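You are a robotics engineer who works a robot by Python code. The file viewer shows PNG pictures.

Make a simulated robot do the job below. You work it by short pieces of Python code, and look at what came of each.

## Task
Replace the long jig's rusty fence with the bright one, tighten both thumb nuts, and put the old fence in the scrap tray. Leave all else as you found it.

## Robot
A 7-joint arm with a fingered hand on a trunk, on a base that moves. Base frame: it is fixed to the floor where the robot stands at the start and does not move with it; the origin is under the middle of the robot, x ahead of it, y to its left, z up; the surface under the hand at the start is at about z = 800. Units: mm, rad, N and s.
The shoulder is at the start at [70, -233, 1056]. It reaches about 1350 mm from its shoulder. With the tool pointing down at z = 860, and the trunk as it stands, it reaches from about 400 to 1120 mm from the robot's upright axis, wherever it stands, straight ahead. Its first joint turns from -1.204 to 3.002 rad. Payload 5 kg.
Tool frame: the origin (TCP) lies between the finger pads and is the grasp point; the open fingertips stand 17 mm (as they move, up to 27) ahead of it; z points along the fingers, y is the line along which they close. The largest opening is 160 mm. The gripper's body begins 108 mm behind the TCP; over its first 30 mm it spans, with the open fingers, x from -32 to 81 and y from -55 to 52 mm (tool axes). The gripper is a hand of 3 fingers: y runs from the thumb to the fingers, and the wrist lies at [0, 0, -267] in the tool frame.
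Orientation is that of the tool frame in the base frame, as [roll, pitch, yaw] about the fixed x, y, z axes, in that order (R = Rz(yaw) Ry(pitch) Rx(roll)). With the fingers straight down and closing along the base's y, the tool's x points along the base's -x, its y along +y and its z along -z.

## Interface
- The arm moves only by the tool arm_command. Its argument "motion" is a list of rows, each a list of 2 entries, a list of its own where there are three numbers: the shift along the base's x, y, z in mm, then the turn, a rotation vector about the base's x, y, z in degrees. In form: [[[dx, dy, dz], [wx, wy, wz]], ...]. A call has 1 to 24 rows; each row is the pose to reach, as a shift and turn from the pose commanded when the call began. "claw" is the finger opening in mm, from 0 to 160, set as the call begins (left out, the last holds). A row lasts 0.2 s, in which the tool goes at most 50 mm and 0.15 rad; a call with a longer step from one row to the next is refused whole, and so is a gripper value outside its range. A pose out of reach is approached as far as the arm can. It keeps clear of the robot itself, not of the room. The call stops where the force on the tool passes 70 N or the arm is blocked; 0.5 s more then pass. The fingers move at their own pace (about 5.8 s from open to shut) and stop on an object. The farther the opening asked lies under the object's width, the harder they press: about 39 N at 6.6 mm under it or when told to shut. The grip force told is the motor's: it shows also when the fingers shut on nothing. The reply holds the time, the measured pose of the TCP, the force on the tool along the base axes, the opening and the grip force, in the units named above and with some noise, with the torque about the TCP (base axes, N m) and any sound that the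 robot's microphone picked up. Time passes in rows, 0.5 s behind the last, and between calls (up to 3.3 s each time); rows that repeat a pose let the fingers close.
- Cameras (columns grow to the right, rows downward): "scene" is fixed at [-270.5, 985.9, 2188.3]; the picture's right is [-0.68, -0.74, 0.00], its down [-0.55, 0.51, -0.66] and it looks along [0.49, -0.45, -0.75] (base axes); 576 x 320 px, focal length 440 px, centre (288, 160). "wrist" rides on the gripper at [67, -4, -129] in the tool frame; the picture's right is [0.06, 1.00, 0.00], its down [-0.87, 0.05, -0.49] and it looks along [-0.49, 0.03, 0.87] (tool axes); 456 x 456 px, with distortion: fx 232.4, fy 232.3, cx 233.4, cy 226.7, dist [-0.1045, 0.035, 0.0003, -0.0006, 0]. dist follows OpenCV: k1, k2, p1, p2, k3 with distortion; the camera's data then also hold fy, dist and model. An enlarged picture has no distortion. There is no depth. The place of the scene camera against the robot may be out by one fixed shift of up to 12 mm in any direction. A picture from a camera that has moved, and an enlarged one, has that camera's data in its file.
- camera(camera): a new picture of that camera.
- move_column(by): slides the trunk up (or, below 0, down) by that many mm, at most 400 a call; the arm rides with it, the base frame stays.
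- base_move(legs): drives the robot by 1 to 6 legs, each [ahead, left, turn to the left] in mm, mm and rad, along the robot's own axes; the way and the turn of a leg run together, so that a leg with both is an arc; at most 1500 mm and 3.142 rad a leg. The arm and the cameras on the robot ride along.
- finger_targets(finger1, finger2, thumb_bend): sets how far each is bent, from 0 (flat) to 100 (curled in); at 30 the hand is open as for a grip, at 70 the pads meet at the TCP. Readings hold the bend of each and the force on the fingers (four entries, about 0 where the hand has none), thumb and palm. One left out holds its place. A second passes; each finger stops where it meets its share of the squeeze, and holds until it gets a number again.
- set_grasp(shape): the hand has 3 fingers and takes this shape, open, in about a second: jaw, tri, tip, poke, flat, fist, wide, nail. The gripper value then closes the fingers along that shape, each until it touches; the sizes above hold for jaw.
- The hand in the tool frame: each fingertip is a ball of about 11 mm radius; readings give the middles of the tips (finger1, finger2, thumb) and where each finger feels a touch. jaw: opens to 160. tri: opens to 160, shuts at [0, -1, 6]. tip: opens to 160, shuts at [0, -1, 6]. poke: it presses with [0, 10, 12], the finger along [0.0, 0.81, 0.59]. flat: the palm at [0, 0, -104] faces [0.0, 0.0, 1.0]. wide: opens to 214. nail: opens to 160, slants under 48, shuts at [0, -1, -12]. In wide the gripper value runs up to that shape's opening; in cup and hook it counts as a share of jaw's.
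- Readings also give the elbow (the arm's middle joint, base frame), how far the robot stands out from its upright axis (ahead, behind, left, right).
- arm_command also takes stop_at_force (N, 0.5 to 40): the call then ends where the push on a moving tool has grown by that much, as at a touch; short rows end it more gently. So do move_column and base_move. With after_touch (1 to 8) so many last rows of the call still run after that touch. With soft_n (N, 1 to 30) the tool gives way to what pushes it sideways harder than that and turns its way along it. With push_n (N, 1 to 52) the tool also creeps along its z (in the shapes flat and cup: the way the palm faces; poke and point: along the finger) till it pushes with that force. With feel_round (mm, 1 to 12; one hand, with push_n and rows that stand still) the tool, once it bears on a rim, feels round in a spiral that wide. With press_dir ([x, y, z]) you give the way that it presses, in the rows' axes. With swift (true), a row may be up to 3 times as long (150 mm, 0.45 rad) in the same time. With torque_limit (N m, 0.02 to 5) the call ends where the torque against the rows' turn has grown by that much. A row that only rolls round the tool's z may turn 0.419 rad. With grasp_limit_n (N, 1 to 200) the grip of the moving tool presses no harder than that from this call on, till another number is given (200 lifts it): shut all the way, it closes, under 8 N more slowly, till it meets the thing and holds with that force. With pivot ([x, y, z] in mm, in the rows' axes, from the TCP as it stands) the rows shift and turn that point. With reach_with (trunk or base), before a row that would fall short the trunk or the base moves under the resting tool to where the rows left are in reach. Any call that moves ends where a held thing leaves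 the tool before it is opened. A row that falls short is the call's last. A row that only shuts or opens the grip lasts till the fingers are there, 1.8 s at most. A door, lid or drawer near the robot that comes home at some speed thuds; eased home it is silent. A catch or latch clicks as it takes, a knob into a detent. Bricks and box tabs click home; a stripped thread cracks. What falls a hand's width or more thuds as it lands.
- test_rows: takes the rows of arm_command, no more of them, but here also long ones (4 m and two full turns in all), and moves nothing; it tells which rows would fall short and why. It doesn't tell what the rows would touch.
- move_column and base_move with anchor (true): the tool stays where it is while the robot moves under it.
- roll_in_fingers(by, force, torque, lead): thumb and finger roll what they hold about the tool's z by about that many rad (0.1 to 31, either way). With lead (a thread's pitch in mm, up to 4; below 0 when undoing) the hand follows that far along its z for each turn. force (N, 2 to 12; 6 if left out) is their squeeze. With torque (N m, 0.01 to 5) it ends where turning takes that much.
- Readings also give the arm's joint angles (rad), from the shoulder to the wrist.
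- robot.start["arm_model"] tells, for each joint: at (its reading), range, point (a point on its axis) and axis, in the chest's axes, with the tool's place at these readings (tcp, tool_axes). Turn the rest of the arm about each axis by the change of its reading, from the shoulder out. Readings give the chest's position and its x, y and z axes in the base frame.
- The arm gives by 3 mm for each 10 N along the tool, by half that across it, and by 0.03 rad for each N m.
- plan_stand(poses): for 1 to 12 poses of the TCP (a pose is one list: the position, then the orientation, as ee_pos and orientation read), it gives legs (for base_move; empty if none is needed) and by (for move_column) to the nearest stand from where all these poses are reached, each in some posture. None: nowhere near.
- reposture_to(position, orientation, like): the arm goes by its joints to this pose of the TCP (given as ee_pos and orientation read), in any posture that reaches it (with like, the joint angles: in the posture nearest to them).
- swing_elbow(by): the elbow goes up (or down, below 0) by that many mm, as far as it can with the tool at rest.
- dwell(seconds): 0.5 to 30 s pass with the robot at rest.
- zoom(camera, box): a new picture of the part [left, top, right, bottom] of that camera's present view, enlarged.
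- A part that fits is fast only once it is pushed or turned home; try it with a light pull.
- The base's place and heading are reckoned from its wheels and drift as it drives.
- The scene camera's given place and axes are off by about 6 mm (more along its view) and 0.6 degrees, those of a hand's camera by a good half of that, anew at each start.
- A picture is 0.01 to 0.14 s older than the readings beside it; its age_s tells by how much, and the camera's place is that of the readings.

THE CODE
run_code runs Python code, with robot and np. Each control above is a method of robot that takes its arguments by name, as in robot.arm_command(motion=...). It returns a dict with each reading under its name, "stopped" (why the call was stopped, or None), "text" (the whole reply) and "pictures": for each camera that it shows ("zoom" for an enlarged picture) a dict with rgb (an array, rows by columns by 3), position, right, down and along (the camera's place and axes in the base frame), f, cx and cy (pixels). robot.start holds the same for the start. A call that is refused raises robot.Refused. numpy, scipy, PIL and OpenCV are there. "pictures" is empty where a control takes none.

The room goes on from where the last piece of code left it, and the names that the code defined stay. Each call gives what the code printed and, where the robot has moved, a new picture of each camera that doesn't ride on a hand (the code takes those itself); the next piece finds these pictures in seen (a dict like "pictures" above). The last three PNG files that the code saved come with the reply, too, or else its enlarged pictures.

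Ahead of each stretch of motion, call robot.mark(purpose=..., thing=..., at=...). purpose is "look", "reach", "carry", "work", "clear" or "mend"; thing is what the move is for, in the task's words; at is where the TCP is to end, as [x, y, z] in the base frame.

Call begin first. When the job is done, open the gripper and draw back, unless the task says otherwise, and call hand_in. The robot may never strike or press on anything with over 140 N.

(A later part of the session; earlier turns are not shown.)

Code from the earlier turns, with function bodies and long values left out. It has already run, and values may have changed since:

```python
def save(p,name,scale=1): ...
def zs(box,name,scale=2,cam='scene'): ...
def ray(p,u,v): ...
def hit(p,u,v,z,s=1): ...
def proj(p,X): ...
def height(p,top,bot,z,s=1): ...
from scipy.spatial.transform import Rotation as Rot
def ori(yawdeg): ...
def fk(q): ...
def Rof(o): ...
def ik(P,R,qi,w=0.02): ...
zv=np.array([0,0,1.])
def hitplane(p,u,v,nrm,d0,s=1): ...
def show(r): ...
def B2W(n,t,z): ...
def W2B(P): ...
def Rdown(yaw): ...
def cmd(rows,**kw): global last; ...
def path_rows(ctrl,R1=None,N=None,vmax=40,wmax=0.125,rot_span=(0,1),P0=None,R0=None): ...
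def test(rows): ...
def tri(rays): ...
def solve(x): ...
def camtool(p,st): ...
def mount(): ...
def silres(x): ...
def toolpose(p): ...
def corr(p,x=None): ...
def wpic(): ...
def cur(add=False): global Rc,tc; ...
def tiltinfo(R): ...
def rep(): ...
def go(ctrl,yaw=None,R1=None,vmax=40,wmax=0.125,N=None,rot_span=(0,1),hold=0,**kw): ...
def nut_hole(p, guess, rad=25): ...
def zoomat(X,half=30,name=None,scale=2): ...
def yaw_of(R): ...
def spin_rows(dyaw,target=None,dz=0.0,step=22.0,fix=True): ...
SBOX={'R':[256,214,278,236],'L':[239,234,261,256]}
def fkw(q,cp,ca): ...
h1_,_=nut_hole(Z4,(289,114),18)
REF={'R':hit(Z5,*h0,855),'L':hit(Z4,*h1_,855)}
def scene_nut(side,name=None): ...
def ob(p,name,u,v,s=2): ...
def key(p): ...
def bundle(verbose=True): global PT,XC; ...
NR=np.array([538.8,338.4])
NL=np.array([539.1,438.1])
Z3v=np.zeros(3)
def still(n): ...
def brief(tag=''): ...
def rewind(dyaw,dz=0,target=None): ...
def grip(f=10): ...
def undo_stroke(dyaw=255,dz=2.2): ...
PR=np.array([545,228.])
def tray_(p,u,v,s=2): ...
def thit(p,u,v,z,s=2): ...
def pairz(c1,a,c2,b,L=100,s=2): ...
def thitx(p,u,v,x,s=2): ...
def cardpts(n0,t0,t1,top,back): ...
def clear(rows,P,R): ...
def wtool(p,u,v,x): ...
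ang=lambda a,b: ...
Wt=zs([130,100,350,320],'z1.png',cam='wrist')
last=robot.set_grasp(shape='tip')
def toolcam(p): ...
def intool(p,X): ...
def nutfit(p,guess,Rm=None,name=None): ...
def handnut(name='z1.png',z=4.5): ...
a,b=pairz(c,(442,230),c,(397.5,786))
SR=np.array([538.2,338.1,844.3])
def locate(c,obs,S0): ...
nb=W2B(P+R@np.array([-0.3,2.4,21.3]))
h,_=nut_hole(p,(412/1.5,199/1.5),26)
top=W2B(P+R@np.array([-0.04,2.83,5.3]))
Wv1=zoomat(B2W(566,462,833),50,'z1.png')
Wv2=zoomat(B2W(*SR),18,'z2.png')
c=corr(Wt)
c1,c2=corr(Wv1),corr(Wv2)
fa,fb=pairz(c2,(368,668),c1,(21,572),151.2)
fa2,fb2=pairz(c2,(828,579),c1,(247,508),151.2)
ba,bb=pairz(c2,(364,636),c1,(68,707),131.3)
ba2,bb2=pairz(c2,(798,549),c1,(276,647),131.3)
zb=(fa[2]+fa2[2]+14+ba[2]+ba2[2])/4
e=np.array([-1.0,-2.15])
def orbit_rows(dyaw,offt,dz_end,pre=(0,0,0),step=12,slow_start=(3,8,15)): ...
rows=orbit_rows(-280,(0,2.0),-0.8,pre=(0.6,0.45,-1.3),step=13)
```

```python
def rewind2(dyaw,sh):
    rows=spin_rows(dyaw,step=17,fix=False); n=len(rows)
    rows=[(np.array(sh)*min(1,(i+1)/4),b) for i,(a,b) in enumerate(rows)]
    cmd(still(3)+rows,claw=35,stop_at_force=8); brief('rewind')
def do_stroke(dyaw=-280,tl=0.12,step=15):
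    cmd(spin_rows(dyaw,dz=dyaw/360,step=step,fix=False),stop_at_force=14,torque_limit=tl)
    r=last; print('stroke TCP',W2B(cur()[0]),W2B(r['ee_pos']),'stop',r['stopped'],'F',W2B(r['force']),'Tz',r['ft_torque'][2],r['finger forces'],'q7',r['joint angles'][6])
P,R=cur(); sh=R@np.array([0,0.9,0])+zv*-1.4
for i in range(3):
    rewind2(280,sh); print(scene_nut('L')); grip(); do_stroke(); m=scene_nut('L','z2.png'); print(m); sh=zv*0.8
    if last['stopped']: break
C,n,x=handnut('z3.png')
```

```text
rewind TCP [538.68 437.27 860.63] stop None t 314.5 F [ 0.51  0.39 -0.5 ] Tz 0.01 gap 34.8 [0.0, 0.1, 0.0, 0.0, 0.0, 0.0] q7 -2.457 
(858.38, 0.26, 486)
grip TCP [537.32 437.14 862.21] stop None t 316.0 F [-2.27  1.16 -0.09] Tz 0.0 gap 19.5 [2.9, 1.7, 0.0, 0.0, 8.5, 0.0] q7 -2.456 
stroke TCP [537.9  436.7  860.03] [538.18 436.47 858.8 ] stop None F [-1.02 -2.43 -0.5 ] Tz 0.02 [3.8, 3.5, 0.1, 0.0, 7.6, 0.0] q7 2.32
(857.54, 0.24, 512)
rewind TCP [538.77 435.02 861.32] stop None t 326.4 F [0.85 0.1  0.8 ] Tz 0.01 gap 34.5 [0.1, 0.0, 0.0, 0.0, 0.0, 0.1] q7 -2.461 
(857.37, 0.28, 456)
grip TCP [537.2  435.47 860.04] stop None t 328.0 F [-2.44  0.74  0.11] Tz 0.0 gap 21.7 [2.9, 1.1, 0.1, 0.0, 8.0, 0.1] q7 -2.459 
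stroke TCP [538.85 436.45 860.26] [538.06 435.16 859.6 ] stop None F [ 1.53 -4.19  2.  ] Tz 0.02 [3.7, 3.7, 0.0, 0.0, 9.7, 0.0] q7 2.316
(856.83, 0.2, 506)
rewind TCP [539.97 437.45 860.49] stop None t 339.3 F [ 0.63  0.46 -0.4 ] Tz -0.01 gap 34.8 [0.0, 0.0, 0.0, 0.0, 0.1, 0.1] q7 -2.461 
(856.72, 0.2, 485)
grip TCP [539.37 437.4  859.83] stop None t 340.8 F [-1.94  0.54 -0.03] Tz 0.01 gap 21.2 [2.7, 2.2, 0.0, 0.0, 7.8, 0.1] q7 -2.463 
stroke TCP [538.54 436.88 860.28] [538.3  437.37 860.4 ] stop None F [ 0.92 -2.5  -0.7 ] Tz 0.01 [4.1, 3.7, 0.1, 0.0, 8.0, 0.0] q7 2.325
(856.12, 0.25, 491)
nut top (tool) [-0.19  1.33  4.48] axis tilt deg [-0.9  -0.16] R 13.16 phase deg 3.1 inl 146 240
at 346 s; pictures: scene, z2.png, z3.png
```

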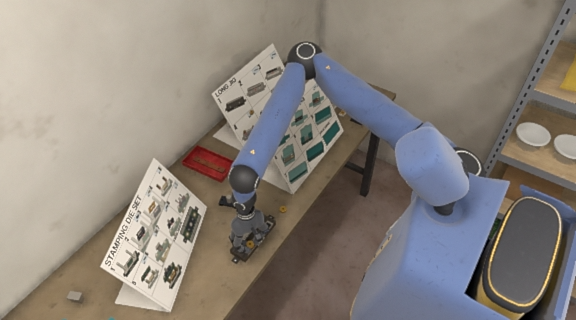

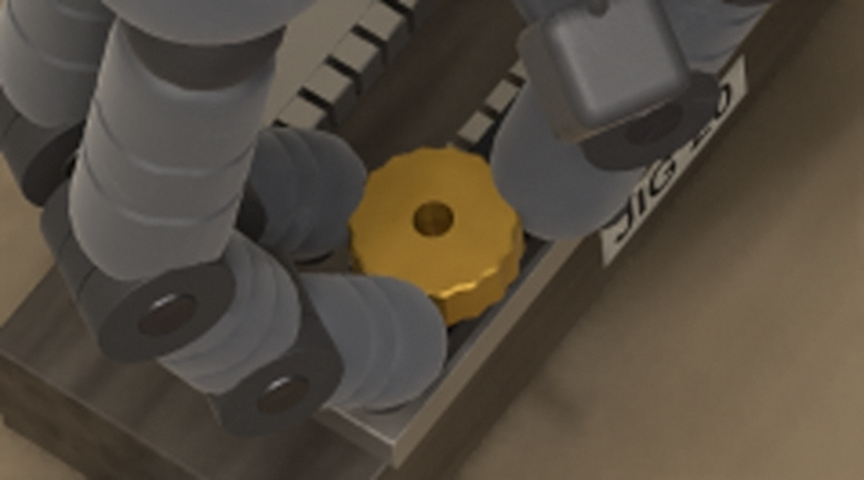

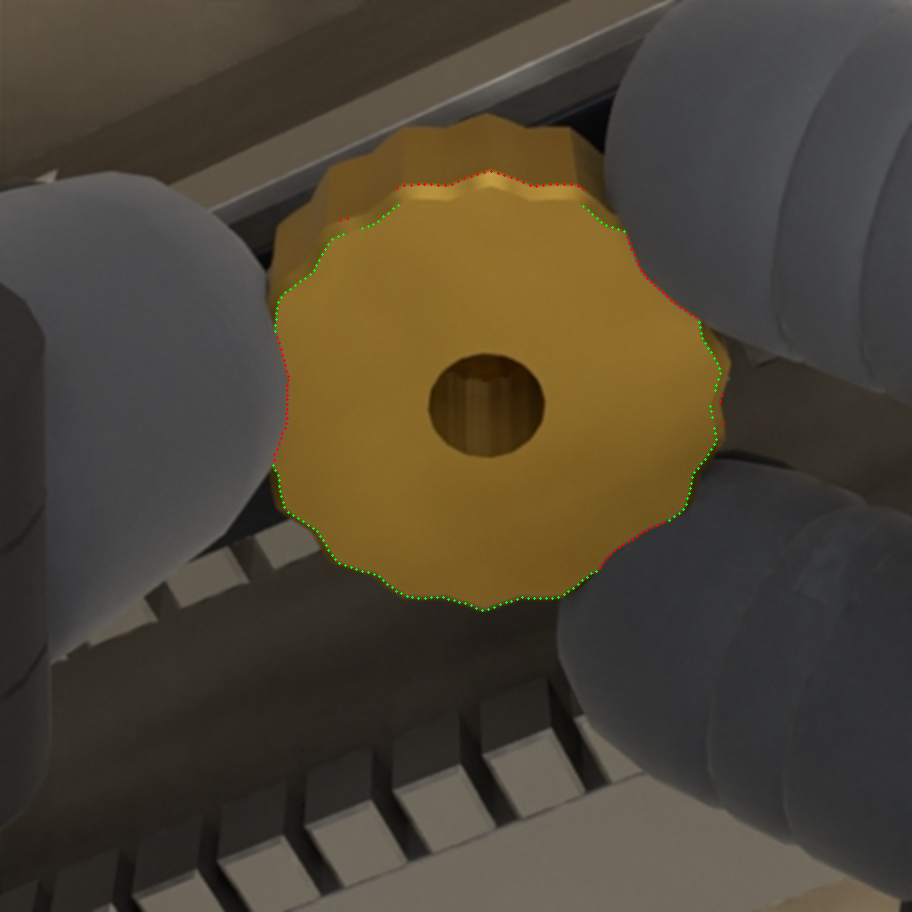

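```python
rewind2(280,zv*0.7); grip(); do_stroke(); print(scene_nut('L','z2.png'))
if not last['stopped']:
    rewind2(160,zv*0.2); cmd(still(5),claw=10,grasp_limit_n=32); brief('grip')
    ang_=np.cumsum([3,6]+[8]*8+[5]*14)
    cmd([(zv*(-0.15*a/ang_[-1]),zv*-a) for a in ang_],stop_at_force=18,torque_limit=0.15); rep(); print(last.get('touch'),scene_nut('L','z2.png'))
C,n,x=handnut('z3.png')
```

```text
rewind TCP [538.39 436.89 861.15] stop None t 351.3 F [ 0.61  0.36 -0.3 ] Tz 0.01 gap 35.1 [0.1, 0.0, 0.1, 0.1, 0.0, 0.0] q7 -2.45 
grip TCP [538.55 436.31 860.71] stop None t 352.7 F [-1.69  0.7  -0.05] Tz 0.02 gap 20.2 [2.5, 2.6, 0.0, 0.0, 8.1, 0.0] q7 -2.449 
stroke TCP [538.92 438.07 860.47] [538.83 436.2  859.4 ] stop None F [-0.14 -3.06  0.5 ] Tz 0.01 [4.2, 3.8, 0.0, 0.0, 10.1, 0.0] q7 2.316
(855.25, 0.21, 492)
rewind TCP [538.24 437.29 860.56] stop None t 361.8 F [-1.09  0.58 -0.4 ] Tz -0.01 gap 34.8 [0.0, 0.0, 0.1, 0.0, 0.1, 0.0] q7 -0.415 
grip TCP [538.49 437.42 859.59] stop None t 363.3 F [4.12 2.65 0.04] Tz -0.03 gap 22.6 [11.3, 12.7, 0.1, 0.0, 29.0, 0.1] q7 -0.414 
TCP [539.24 436.96 858.86] yaw 182.06 z-axis(n,t) [-0.04 -0.08] | stop None t 368.9 F [-2.62 -1.82  0.4 ] T [0.03 0.04 0.12] gap 20.9 grip 31.8 [15.4, 15.0, 0.1, 0.0, 26.8, 0.1] [[14.7, 15.3, 4.0], [-13.8, 17.3, 4.0], [-0.1, -20.1, 4.1]] q7 2.028
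[[9.6, 11.0, 3.6], [-10.9, 11.0, 3.9], [-0.1, -12.1, 3.8]] (854.49, 0.15, 456)
nut top (tool) [-1.15  1.5   5.3 ] axis tilt deg [-0.86  0.17] R 13.16 phase deg 10.5 inl 122 216
at 369 s; pictures: scene, z2.png, z3.png
```

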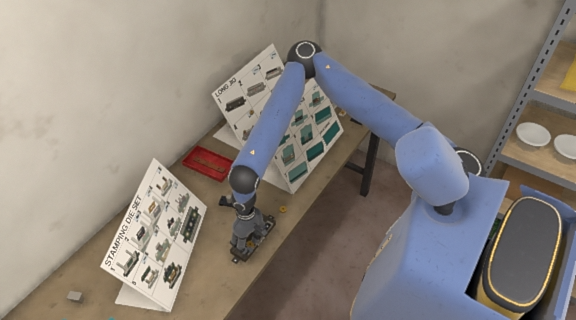

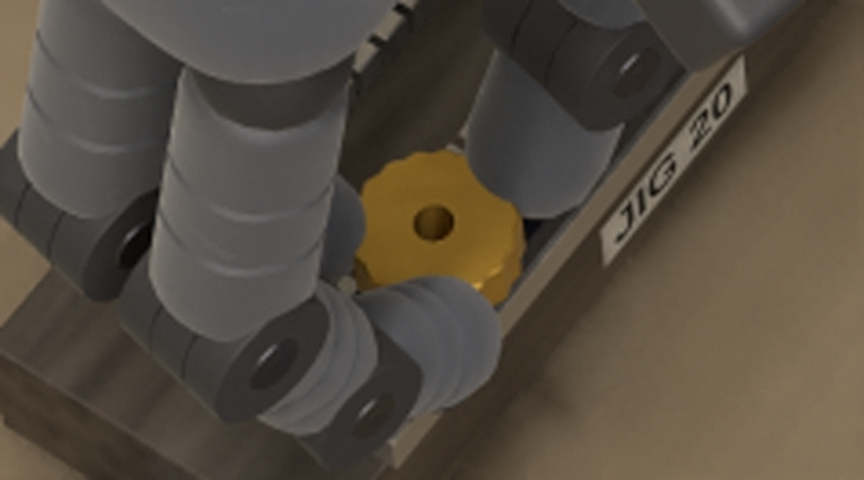

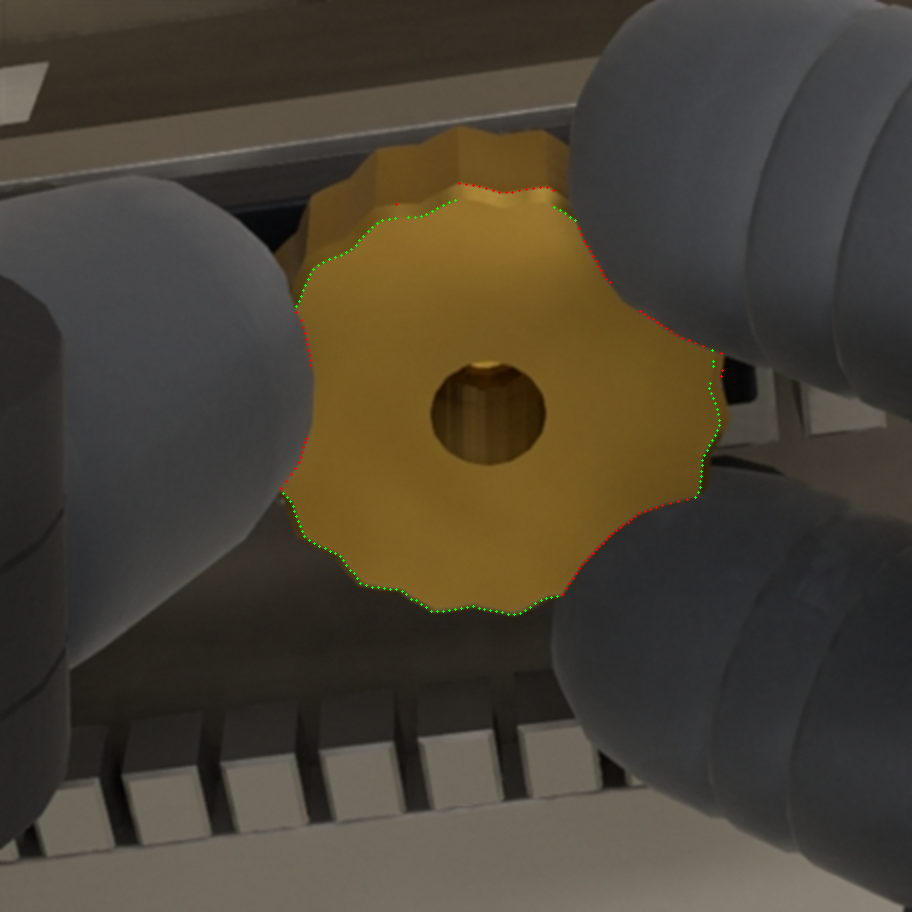

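```python
cmd([(Z3v,zv*-a) for a in np.arange(2,37,2)],stop_at_force=18,torque_limit=0.33); rep(); print(last['text'])
C,n,x=handnut('z3.png'); print(scene_nut('L'))
```

```text
TCP [536.95 436.07 860.18] yaw 146.84 z-axis(n,t) [-0.05  0.21] | stop None t 373.2 F [-4.08  1.43  0.3 ] T [0.   0.   0.31] gap 20.7 grip 32.0 [20.3, 16.0, 0.0, 0.1, 26.8, 0.0] [[14.7, 15.3, 4.0], [-14.6, 18.4, 4.7], [-0.1, -20.1, 4.1]] q7 2.637
clock: 373.2
ee_pos: [415.4, 553.5, 860.4]
orientation: [3.139, -0.002, 2.566]
force: [-4.3, 0.4, 0.3]
ft_torque: [0.0, 0.0, 0.31]
finger_gap: 20.7
gripper_force: 32.0
shape: tip
bend: [69.0, 67.0, 65.0]
finger forces: [20.3, 16.0, 0.0, 0.1, 26.8, 0.0]
fingertips: [[14.7, 15.3, 4.0], [-14.6, 18.4, 4.7], [-0.1, -20.1, 4.1]]
touch: [[9.4, 10.9, 4.3], [-10.7, 12.3, 3.7], [-0.5, -12.1, 4.5]]
joint angles: [1.81, 0.213, -1.878, 2.042, -1.237, 0.091, 2.637]
elbow: [543.4, 172.9, 1359.2]
joints allow a turn about the tool's z of: [0.349, -5.76]
trunk travel left (down, up): [-626.0, 314.0]
robot x, y, heading: [-125.6, 328.8, 0.253]
stands out: [699.0, 280.0, 280.0, 405.0]
chest position: [-121.9, 327.7, 1236.1]
chest axes: [[0.9693, 0.2457, -0.0045], [-0.2457, 0.9693, 0.0017], [0.0048, -0.0006, 1.0]]
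stops so far: 1, the hardest at 76 N
nut top (tool) [-0.66  1.52  4.66] axis tilt deg [-3.33  1.97] R 13.16 phase deg 16.4 inl 107 212
(854.64, 0.2, 470)
at 373 s; pictures: scene, z3.png
```

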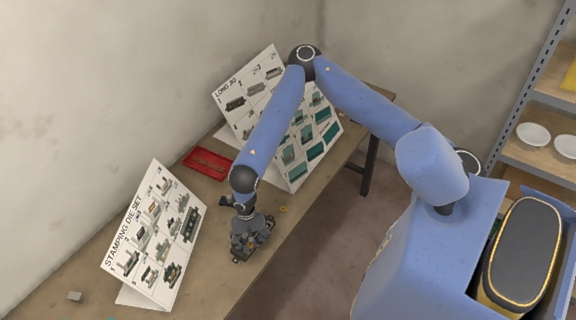

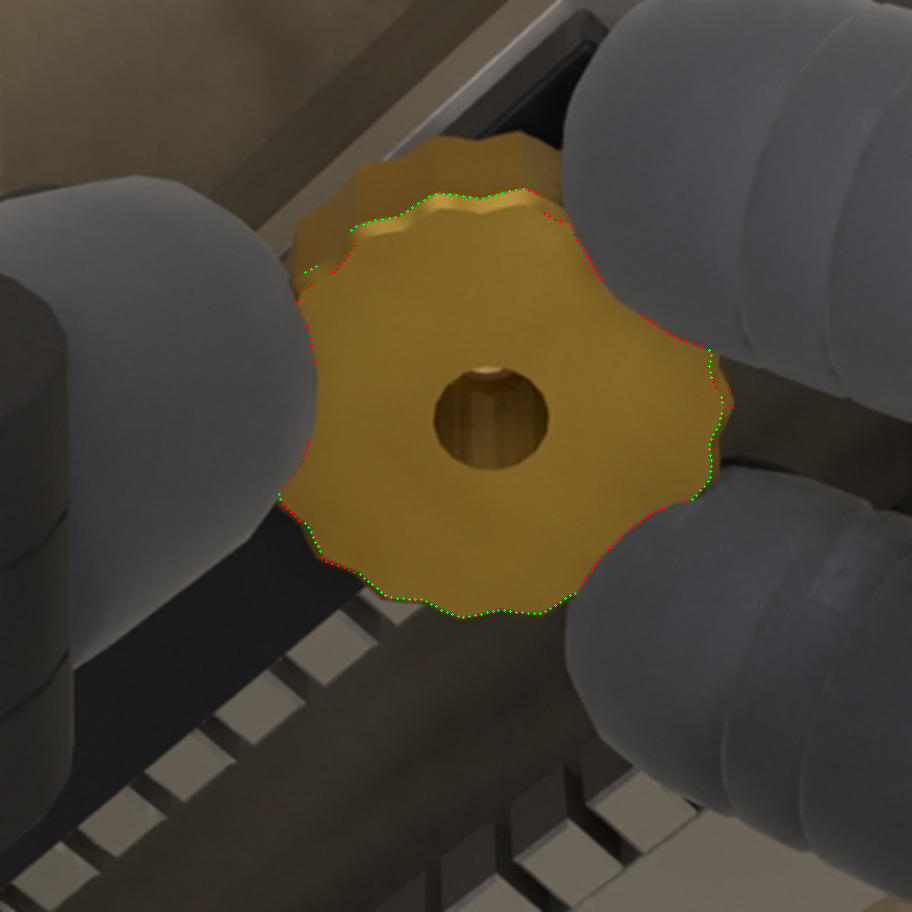

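```python
cmd([(Z3v,zv*-a) for a in np.arange(2,17,2)],stop_at_force=18,torque_limit=0.2); rep(); print(last['text'][-300:])
C,n,x=handnut('z3.png'); print(scene_nut('L'))
```

```text
TCP [538.51 437.53 858.85] yaw 130.40 z-axis(n,t) [-0.07  0.2 ] | stop None t 375.2 F [-5.51  1.89 -0.1 ] T [0.03 0.02 0.3 ] gap 20.8 grip 32.3 [22.7, 14.0, 0.0, 0.1, 28.8, 0.1] [[14.7, 15.3, 4.0], [-15.6, 16.4, 4.4], [-0.1, -20.1, 4.1]] q7 2.918
]
trunk travel left (down, up): [-626.0, 314.0]
robot x, y, heading: [-125.6, 328.7, 0.253]
stands out: [699.0, 280.0, 280.0, 407.0]
chest position: [-122.0, 327.5, 1235.8]
chest axes: [[0.9693, 0.2457, -0.0044], [-0.2457, 0.9694, 0.0018], [0.0047, -0.0006, 1.0]]
stops so far: 1, the hardest at 76 N
nut top (tool) [0.67 1.4  2.63] axis tilt deg [-1.45 -1.02] R 13.16 phase deg 3.2 inl 109 210
(854.45, 0.26, 389)
at 375 s; pictures: scene, z3.png
```

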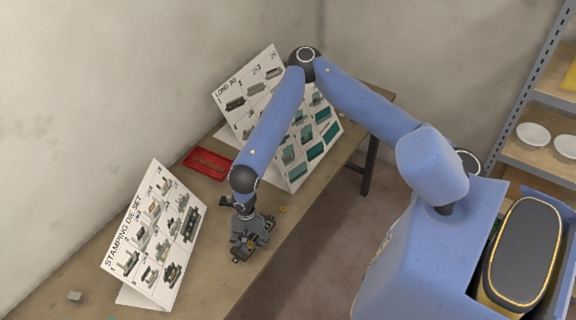

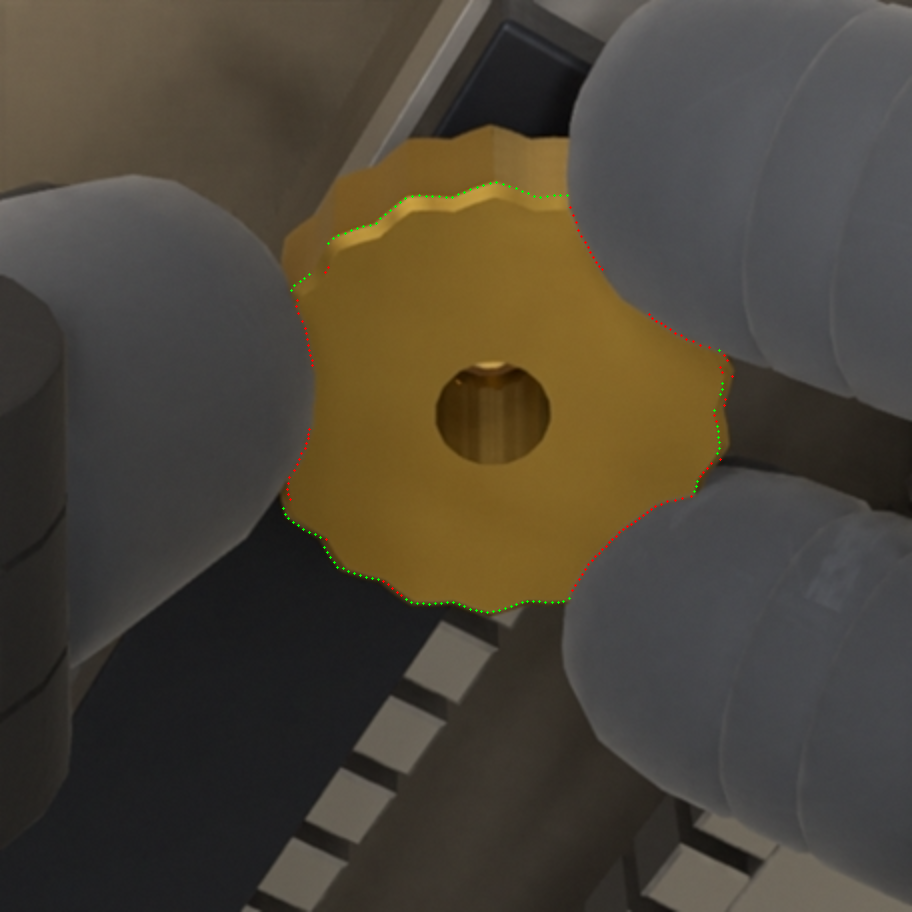

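```python
print([k for k in last.keys()])
def go_spin(ctrl,dyaw,N=22,span=(0.1,0.95),**kw):
    P,R=cur(); rows=path_rows([B2W(*c) for c in ctrl],None,N=N,P0=P,R0=R); wfix=np.cross(R[:,2],-zv); out=[]
    for i,(a,b) in enumerate(rows):
        u=np.clip(((i+1)/N-span[0])/(span[1]-span[0]),0,1); k=0.15; v=1/(1-k)
        e=v*u*u/(2*k) if u<k else (1-v*(1-u)**2/(2*k) if u>1-k else v*(u-k/2))
        out.append((a,np.degrees((Rot.from_rotvec(zv*np.radians(dyaw*e))*Rot.from_rotvec(wfix*min(1,(i+1)/2))).as_rotvec())))
    cmd(out,**kw); rep()
robot.mark(purpose='clear',thing='left thumb nut',at=list(B2W(*NL,890)))
cmd(still(3),claw=38); brief('open')
go([(538.5,437.5,880),(539,430,892)],yaw=155,N=6,rot_span=(0.2,1))
robot.mark(purpose='reach',thing='right thumb nut',at=list(B2W(*PR,819)))
go_spin([(540,380,915),(545,228,915),(*PR,895),(*PR,842)],168,N=24,span=(0,1),claw=36)
Wu=zoomat(B2W(*PR,814),40); C,n,x=nutfit(Wu,intool(Wu,B2W(*PR,814)),Rm=13.16,name='z1.png'); print(W2B(last['ee_pos']))
hs=[]
for i in range(4):
    p=robot.zoom(camera='scene',box=[232,232,268,266])['pictures']['zoom']; hs.append(nut_hole(p,(289,114),18)[0])
print(np.array(hs),h1_,scene_nut('L')); save(p,'z2.png',2)
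```

```text
['stopped', 'text', 'clock', 'ee_pos', 'orientation', 'force', 'ft_torque', 'finger_gap', 'gripper_force', 'shape', 'bend', 'finger forces', 'fingertips', 'touch', 'joint angles', 'elbow', "joints allow a turn about the tool's z of", 'trunk travel left (down, up)', 'robot x, y, heading', 'stands out', 'chest position', 'chest axes', 'stops so far', 'pictures']
open TCP [537.73 436.41 858.89] stop None t 377.6 F [-0.45 -0.29 -0.06] Tz 0.01 gap 37.7 [0.0, 0.0, 0.0, 0.1, 0.1, 0.0] q7 2.909 
TCP [541.9  430.24 893.27] yaw 154.17 z-axis(n,t) [ 0.39 -0.43] | stop None t 379.3 F [ 0.02 -0.32  0.4 ] T [-0.01  0.   -0.02] gap 37.5 grip 0.0 [0.0, 0.0, 0.1, 0.0, 0.1, 0.1] [[14.8, 29.2, 6.3], [-15.3, 30.0, 5.9], [0.1, -31.0, 5.4]] q7 2.524
TCP [541.57 228.4  842.28] yaw 322.34 z-axis(n,t) [-0.07 -0.08] | stop None t 384.3 F [-0.19 -0.78 -0.6 ] T [0.04 0.   0.  ] gap 36.5 grip 0.0 [0.0, 0.0, 0.0, 0.0, 0.0, 0.1] [[14.8, 29.2, 6.3], [-15.1, 28.7, 6.2], [0.2, -30.1, 5.1]] q7 -0.632
nut top (tool) [ 2.58  0.37 28.89] axis tilt deg [ 0.14 -0.07] R 13.16 phase deg 6.8 inl 240 240
[541.9  230.24 841.4 ]
[[289.27 115.01]
 [289.27 115.01]
 [289.26 114.97]
 [289.26 115.04]] [289.3  115.04] (854.61, 0.33, 322)
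at 384 s; pictures: scene, z1.png, z2.png
```

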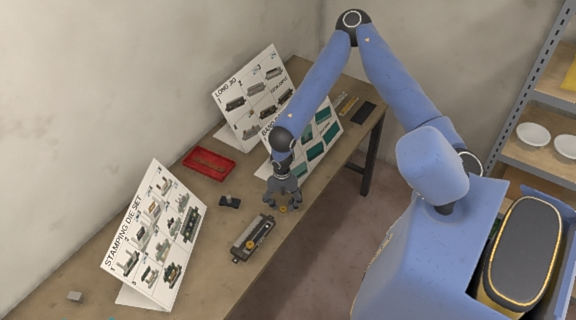

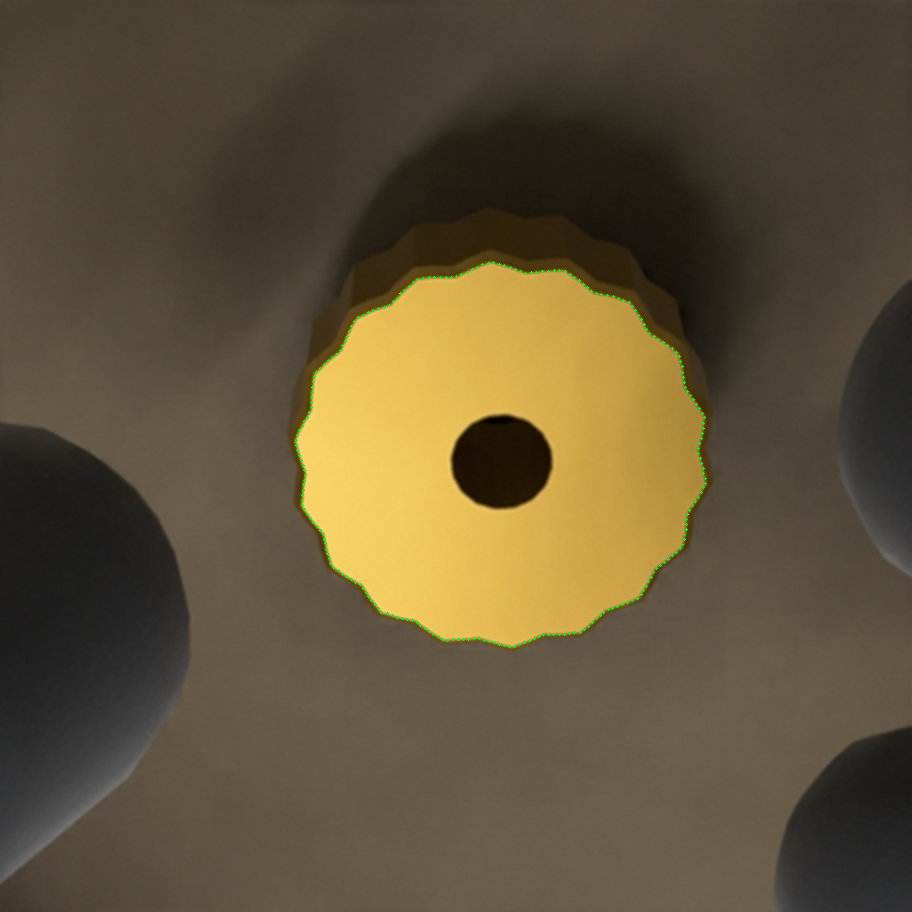

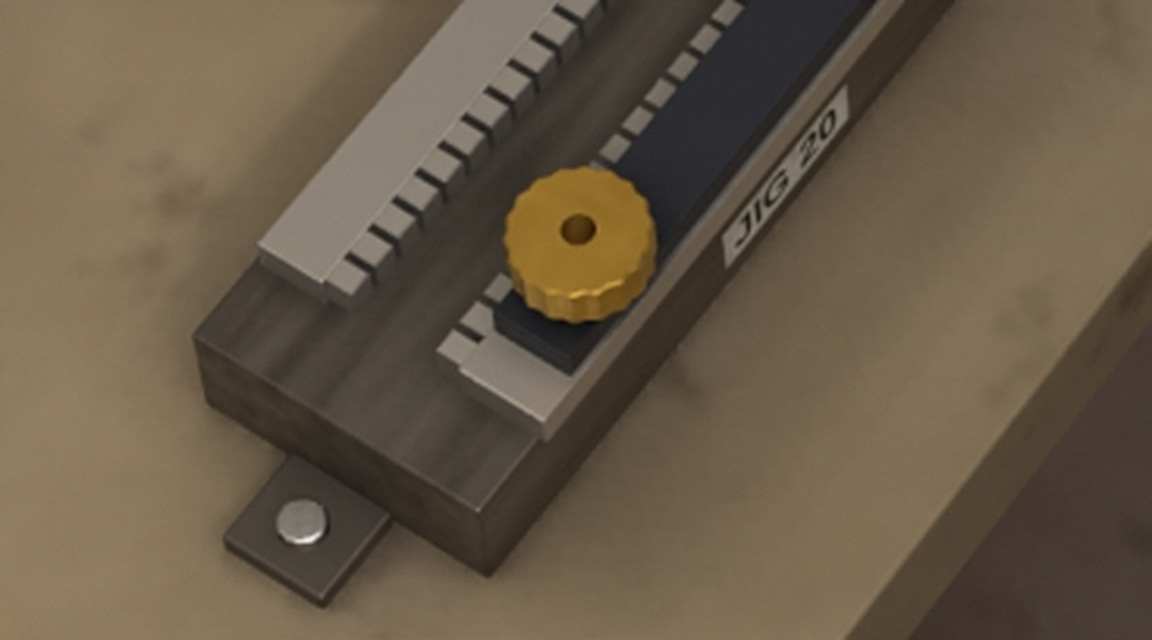

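```python
Z4b=p
P,R=cur(); d=R@np.array([C[0]+0.3,C[1]-2.0,C[2]-5.0]); print(W2B(d))
cmd([(d*np.array([min(1,1.7*s),min(1,1.7*s),s]),Z3v) for s in (0.17,0.38,0.58,0.76,0.88,0.95,1,1.03)],stop_at_force=2.2); rep(); print(last.get('touch'))
C,n,x=handnut('z2.png')
```

```text
[  3.04  -1.29 -23.89]
TCP [543.72 227.2  818.9 ] yaw 322.17 z-axis(n,t) [ 0.01 -0.1 ] | stop stopped in row 8: the force on the tool changed by as much as was asked; the commanded pose now lies on the row's line, as far along as the tool got t 386.4 F [-0.97 -0.17  1.5 ] T [ 0.06  0.02 -0.01] gap 37.1 grip 0.1 [0.1, 0.5, 0.0, 0.1, 0.4, 0.0] [[14.8, 29.2, 6.3], [-15.1, 28.7, 6.2], [0.2, -30.1, 5.1]] q7 -0.648
[None, [-16.0, 27.2, 19.4], [-0.2, -33.5, 18.8]]
nut top (tool) [-0.62  1.7   5.12] axis tilt deg [ 0.23 -0.04] R 13.16 phase deg 6.8 inl 240 240
at 386 s; pictures: scene, z2.png
```

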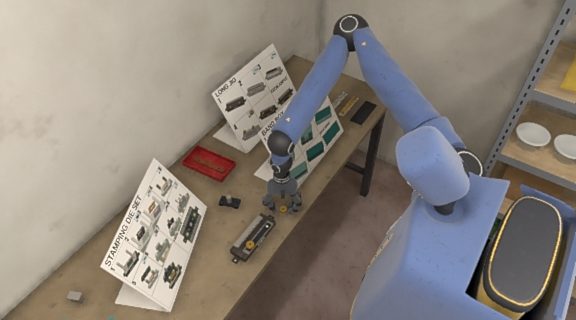

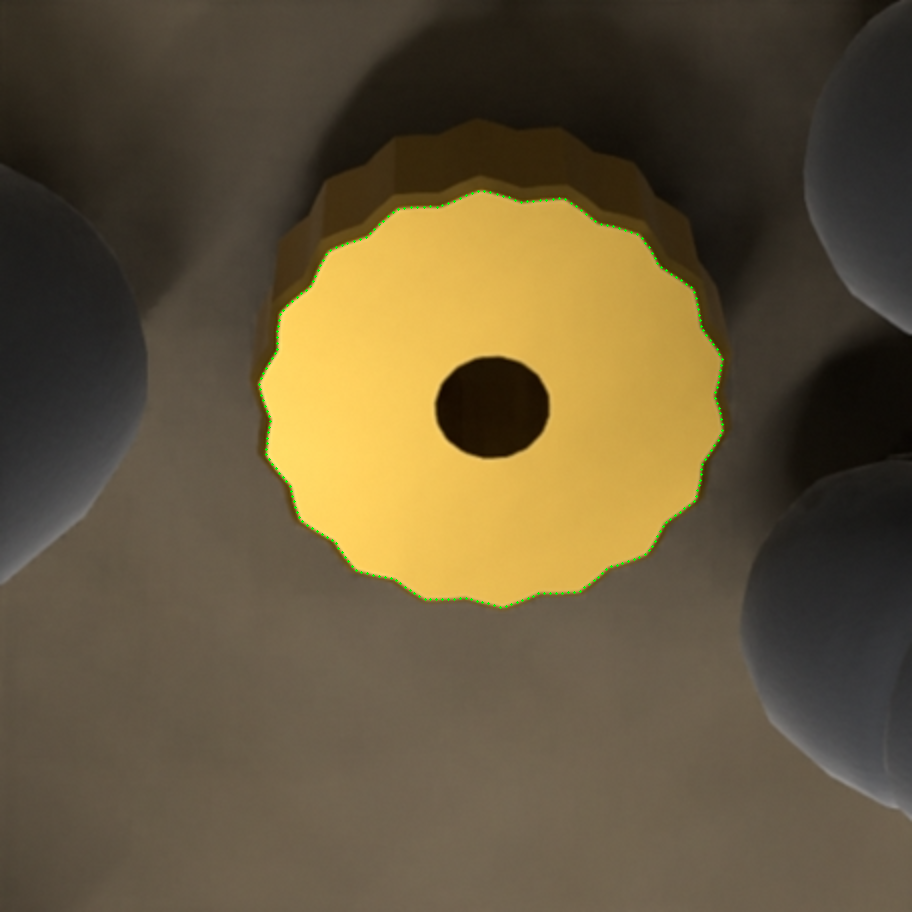

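```python
P,R=cur(); d=R@np.array([-0.5,-0.5,-0.35])
cmd([(d,Z3v)]*6,claw=10,grasp_limit_n=10); rep(); print(last.get('touch')); C,n,x=handnut('z2.png')
robot.mark(purpose='carry',thing='right thumb nut',at=list(B2W(*NR,865)))
cmd([(zv*z,Z3v) for z in (1,3,7,14,22,28)]); rep(); C,n,x=handnut('z3.png')
nb_t=C+15.5*(n-np.radians([0.2,-0.3,0])); print(nb_t); Ctop=C.copy()
if last['stopped'] is None and np.degrees(np.linalg.norm(n[:2]))<4 and C[2]<6.5:
    off=W2B(Rdown(85)@np.array([nb_t[0],nb_t[1],0])); T=SR[:2]-off[:2]
    go([(543,232,900),(T[0],T[1]-20,905),(*T,895),(*T,871)],yaw=85,vmax=20,wmax=0.13,rot_span=(0,0.95))
    handnut('z3.png'); Wv=zs([100,0,400,300],'z1.png',cam='wrist'); print(scene_nut('R','z2.png'),W2B(last['ee_pos']))
```

```text
TCP [544.3  227.24 818.57] yaw 322.17 z-axis(n,t) [ 0.03 -0.12] | stop None t 388.2 F [ 0.19 -0.05  1.1 ] T [-0.04 -0.03 -0.02] gap 19.2 grip 9.8 [3.6, 4.2, 0.0, 0.1, 7.8, 0.1] [[14.6, 20.0, 6.4], [-15.1, 19.6, 6.6], [0.1, -18.3, 4.3]] q7 -0.648
[[8.6, 14.0, 6.0], [-8.6, 14.2, 5.6], [0.5, -10.1, 4.8]]
nut top (tool) [0.01 3.83 4.84] axis tilt deg [-0.69 -1.35] R 13.16 phase deg 7.3 inl 161 240
TCP [544.39 228.05 848.02] yaw 322.18 z-axis(n,t) [0.1 0. ] | stop None t 389.8 F [ 0.87 -1.04 -0.6 ] T [-0.02  0.01  0.  ] gap 19.2 grip 10.3 [3.6, 4.1, 0.1, 0.0, 7.9, 0.1] [[14.6, 20.0, 6.4], [-15.1, 19.6, 6.6], [0.1, -18.3, 4.3]] q7 -0.635
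nut top (tool) [0.01 3.82 4.84] axis tilt deg [-0.61 -1.44] R 13.16 phase deg 7.3 inl 161 240
[-0.21  3.51 20.34]
TCP [534.01 337.54 870.08] yaw 84.67 z-axis(n,t) [-0.06  0.03] | stop None t 394.2 F [ 0.02 -0.32 -0.2 ] T [ 0.01  0.01 -0.02] gap 19.2 grip 10.5 [3.6, 4.3, 0.0, 0.0, 7.8, 0.0] [[14.6, 20.0, 6.4], [-15.1, 19.6, 6.6], [0.1, -18.3, 4.3]] q7 -2.583
nut top (tool) [0.44 3.69 4.84] axis tilt deg [-5.76  0.28] R 13.16 phase deg 7.7 inl 131 227
(865.32, 0.91, 403) [535.23 339.5  869.5 ]
at 394 s; pictures: scene, z3.png, z1.png, z2.png
```

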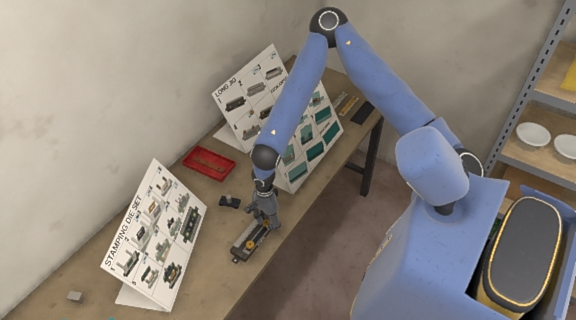

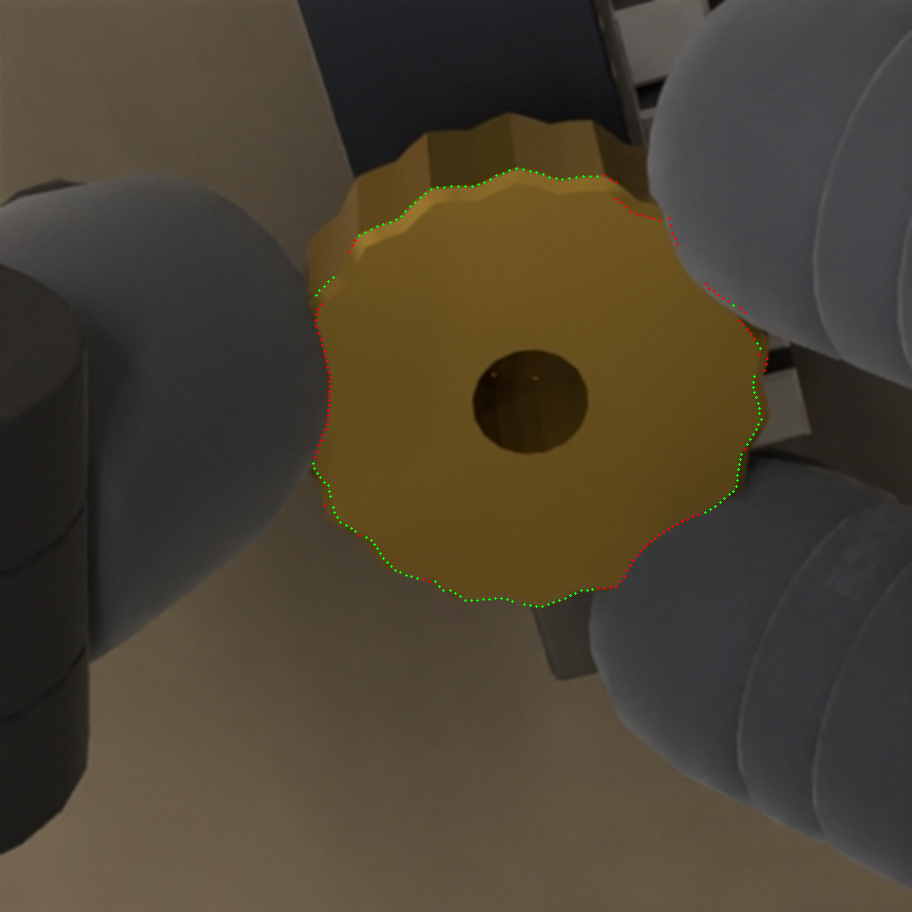

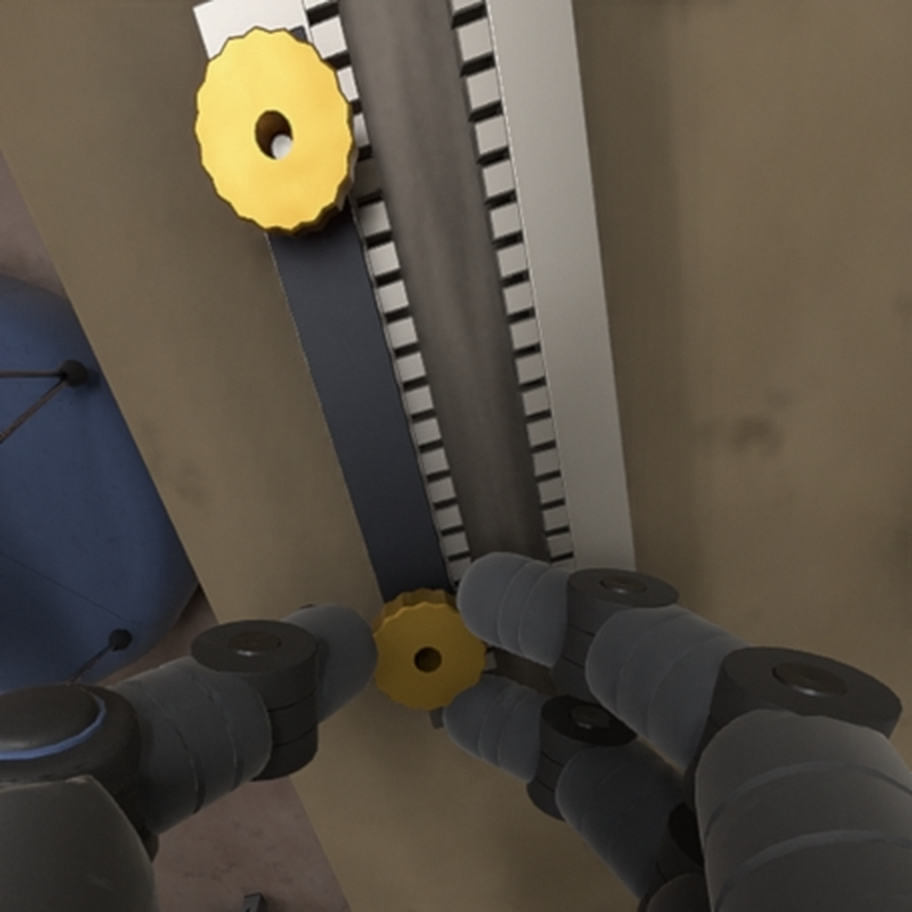

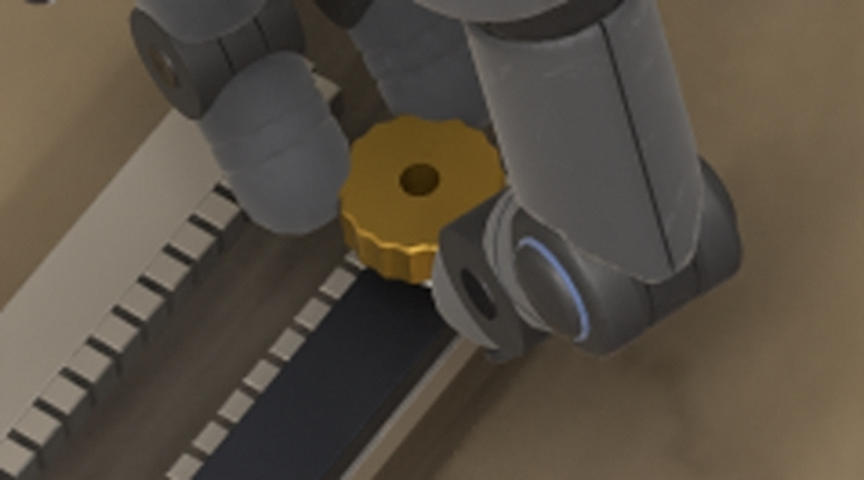

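```python
c=corr(Wv); P,R=toolpose(Wv)
Wx=zoomat(B2W(*NL,855),38); CL,nL_,xL=nutfit(Wx,intool(Wx,hit(c,273.5,135,855,2)),Rm=13.16,name='z1.png')
Lw=W2B(P+R@CL); print('left nut',Lw,W2B(hit(c,273.5,135,855,2)))
a,b=W2B(hit(c,635,565,832.3,2)),W2B(hit(c,572,0,832.3,2)); th=np.radians(ang(a,b)+0.1); print(a,b,np.degrees(th))
Sr=Lw+100*np.array([np.sin(th),-np.cos(th),0]); top=W2B(P+R@Ctop); bot=W2B(P+R@nb_t); print('stud R',Sr,'top',top-Sr,'bot',bot-Sr)
p=robot.zoom(camera='scene',box=SBOX['R'])['pictures']['zoom']; h,_=nut_hole(p,(419/1.5,180/1.5),26)
print('scene',W2B(hit(p,*h,855+top[2]-Sr[2])-REF['R']))
```

```text
Traceback (most recent call last):
  File "code77", line 3, in <module>
    Wx=zoomat(B2W(*NL,855),38); CL,nL_,xL=nutfit(Wx,intool(Wx,hit(c,273.5,135,855,2)),Rm=13.16,name='z1.png')
  File "code16", line 10, in zoomat
    z=robot.zoom(camera='wrist',box=[u-half,v-half,u+half,v+half])['pictures']['zoom']
      ~~~~~~~~~~^^^^^^^^^^^^^^^^^^^^^^^^^^^^^^^^^^^^^^^^^^^^^^^^^^
Refused: -2 is not a number from 0 to 456
at 394 s; pictures: none, as the robot has not moved
```

```python
Wx=zoomat(B2W(*NL,855),35); CL,nL_,xL=nutfit(Wx,intool(Wx,hit(c,273.5,135,855,2)),Rm=13.16,name='z1.png')
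Lw=W2B(P+R@CL); print('left nut',Lw,W2B(hit(c,273.5,135,855,2)))
a,b=W2B(hit(c,635,565,832.3,2)),W2B(hit(c,572,0,832.3,2)); th=np.radians(ang(a,b)+0.1); print(a,b,np.degrees(th))
Sr=Lw+100*np.array([np.sin(th),-np.cos(th),0]); top=W2B(P+R@Ctop); bot=W2B(P+R@nb_t); print('stud R',Sr,'top',top-Sr,'bot',bot-Sr)
p=robot.zoom(camera='scene',box=SBOX['R'])['pictures']['zoom']; h,_=nut_hole(p,(419/1.5,180/1.5),26)
print('scene',W2B(hit(p,*h,855+top[2]-Sr[2])-REF['R']))
```

```text
nut top (tool) [ 94.62 -30.01  15.43] axis tilt deg [0.05 0.06] R 13.16 phase deg 10.6 inl 240 240
left nut [536.99 436.77 854.7 ] [536.99 436.68 855.  ]
[595.13 332.15 832.3 ] [595.32 444.95 832.3 ] 0.005957797263403259
stud R [537.   336.77 854.7 ] top [ 0.62 -0.48 10.53] bot [ 0.24 -0.57 -4.96]
scene [ 0.8   0.41 10.53]
at 394 s; pictures: z1.png
```

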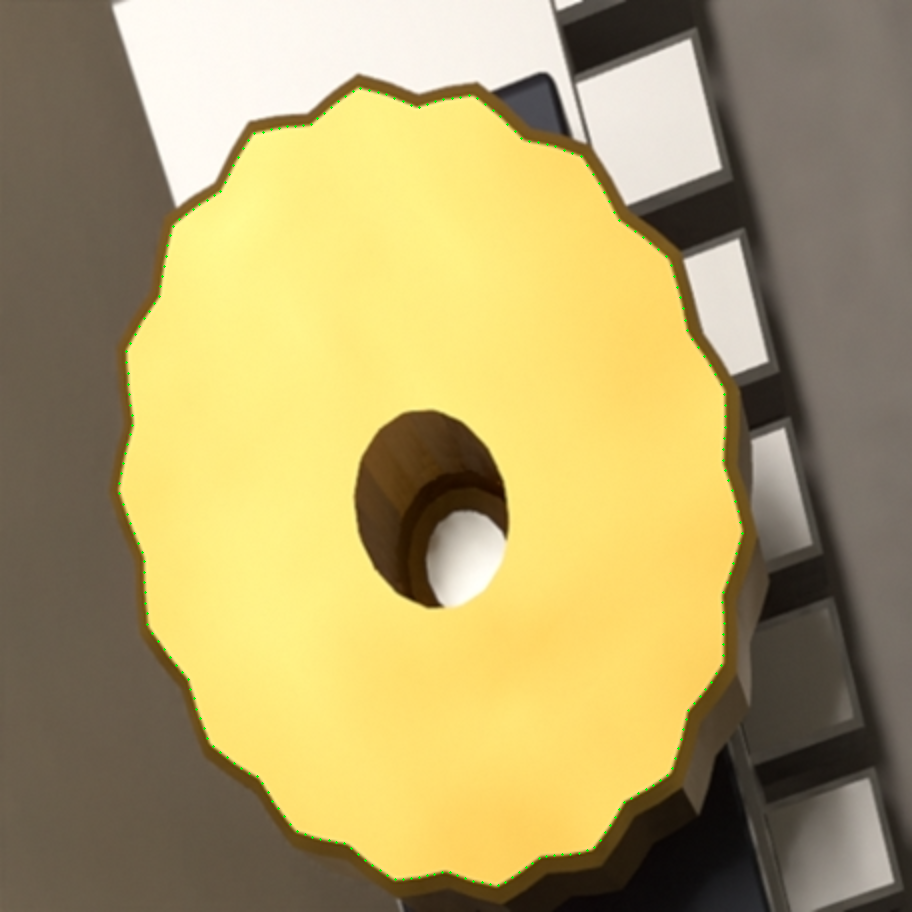

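```python
e=np.array([-0.3,0.1])
cmd([(B2W(*e,z),Z3v) for z in (-1.5,-3.2,-4.6,-5.6,-6.4,-7.1,-7.8,-8.5,-9.2)],stop_at_force=3.5); rep()
print(scene_nut('R','z2.png')); C,n,x=handnut('z3.png')
```

```text
TCP [536.85 339.19 862.33] yaw 84.88 z-axis(n,t) [-0.05  0.25] | stop stopped in row 9: the force on the tool changed by as much as was asked; the commanded pose now lies on the row's line, as far along as the tool got t 396.5 F [-0.9  -1.94  0.  ] T [ 0.01 -0.05 -0.02] gap 19.3 grip 10.7 [3.5, 4.9, 0.0, 0.0, 8.6, 0.1] [[14.6, 20.0, 6.4], [-15.1, 19.6, 6.6], [0.2, -19.7, 3.6]] q7 -2.588
(859.0, 0.25, 437)
nut top (tool) [0.27 3.4  4.33] axis tilt deg [-4.82  1.66] R 13.16 phase deg 7.3 inl 124 233
at 397 s; pictures: scene, z2.png, z3.png
```

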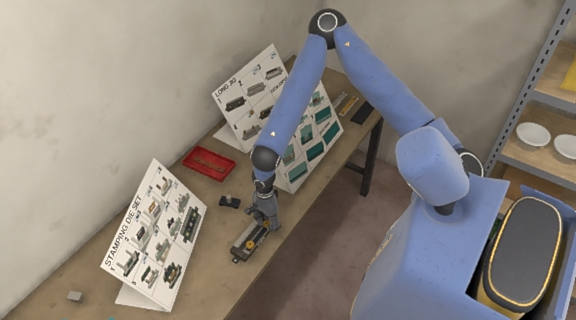

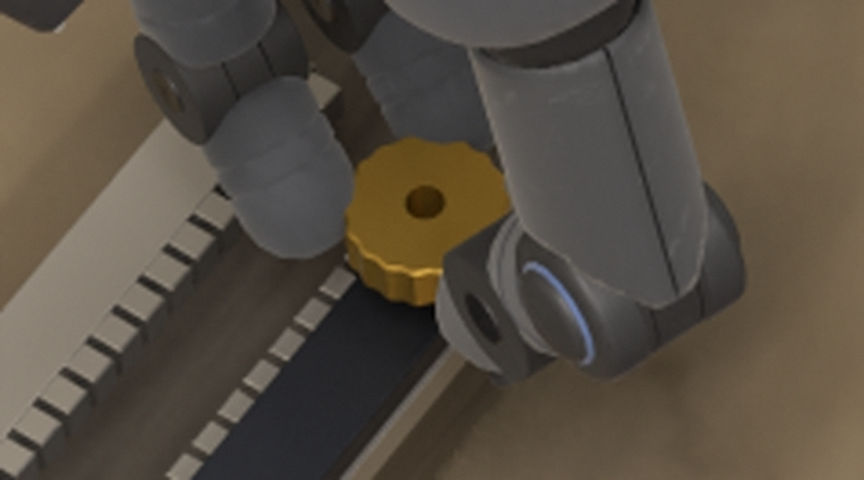

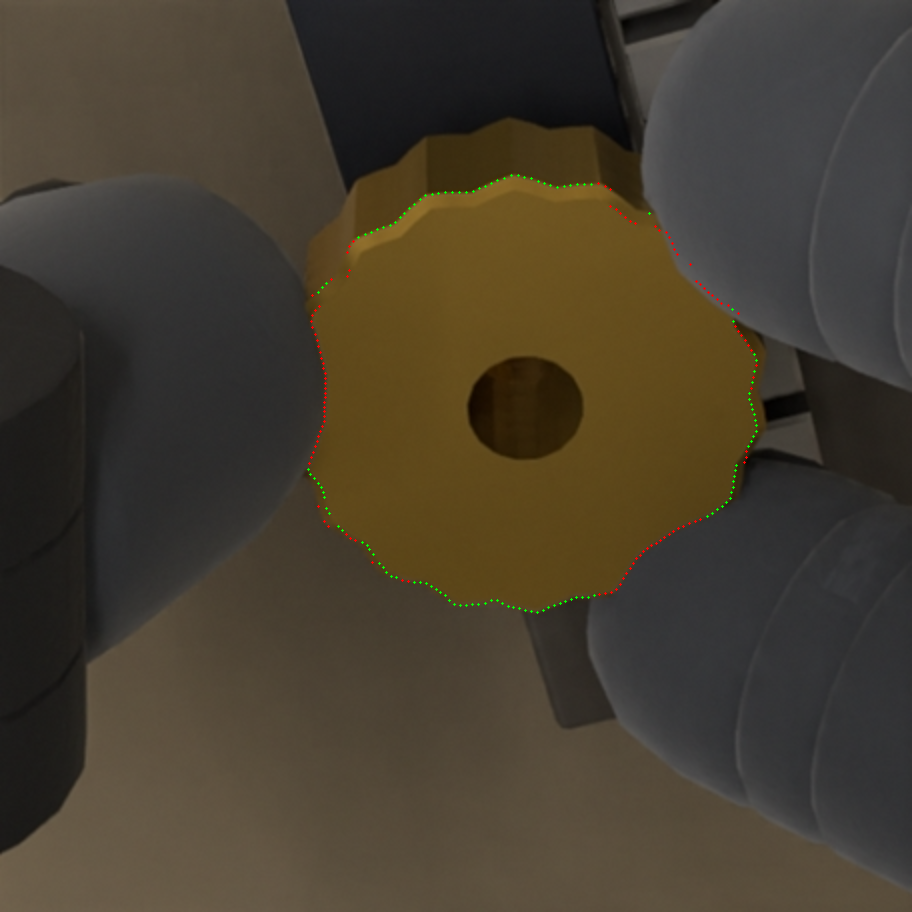

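```python
robot.mark(purpose='work',thing='right thumb nut',at=list(B2W(*NR,860)))
rows=orbit_rows(-285,(0,3.2),-0.8,pre=(-0.3,-0.6,-0.7),step=13.3); print(len(rows))
cmd(rows,stop_at_force=12,torque_limit=0.2); rep(); print(last.get('touch'),W2B(last['ee_pos']))
print(scene_nut('R','z2.png')); C,n,x=handnut('z3.png')
```

```text
24
TCP [537.49 335.35 863.04] yaw 159.91 z-axis(n,t) [-0.06 -0.01] | stop None t 401.7 F [ 0.58 -2.21  0.6 ] T [-0.02  0.04  0.01] gap 19.7 grip 10.0 [3.8, 4.3, 0.0, 0.0, 8.8, 0.0] [[15.3, 18.6, 5.1], [-15.1, 19.6, 6.6], [0.2, -19.7, 3.6]] q7 2.335
[[9.4, 13.3, 4.2], [-10.0, 12.7, 7.0], [-0.3, -11.1, 4.2]] [537.88 335.23 862.1 ]
(858.17, 0.23, 449)
nut top (tool) [-0.19  3.1   4.76] axis tilt deg [-4.97 -1.62] R 13.16 phase deg 8.8 inl 124 240
at 402 s; pictures: scene, z2.png, z3.png
```

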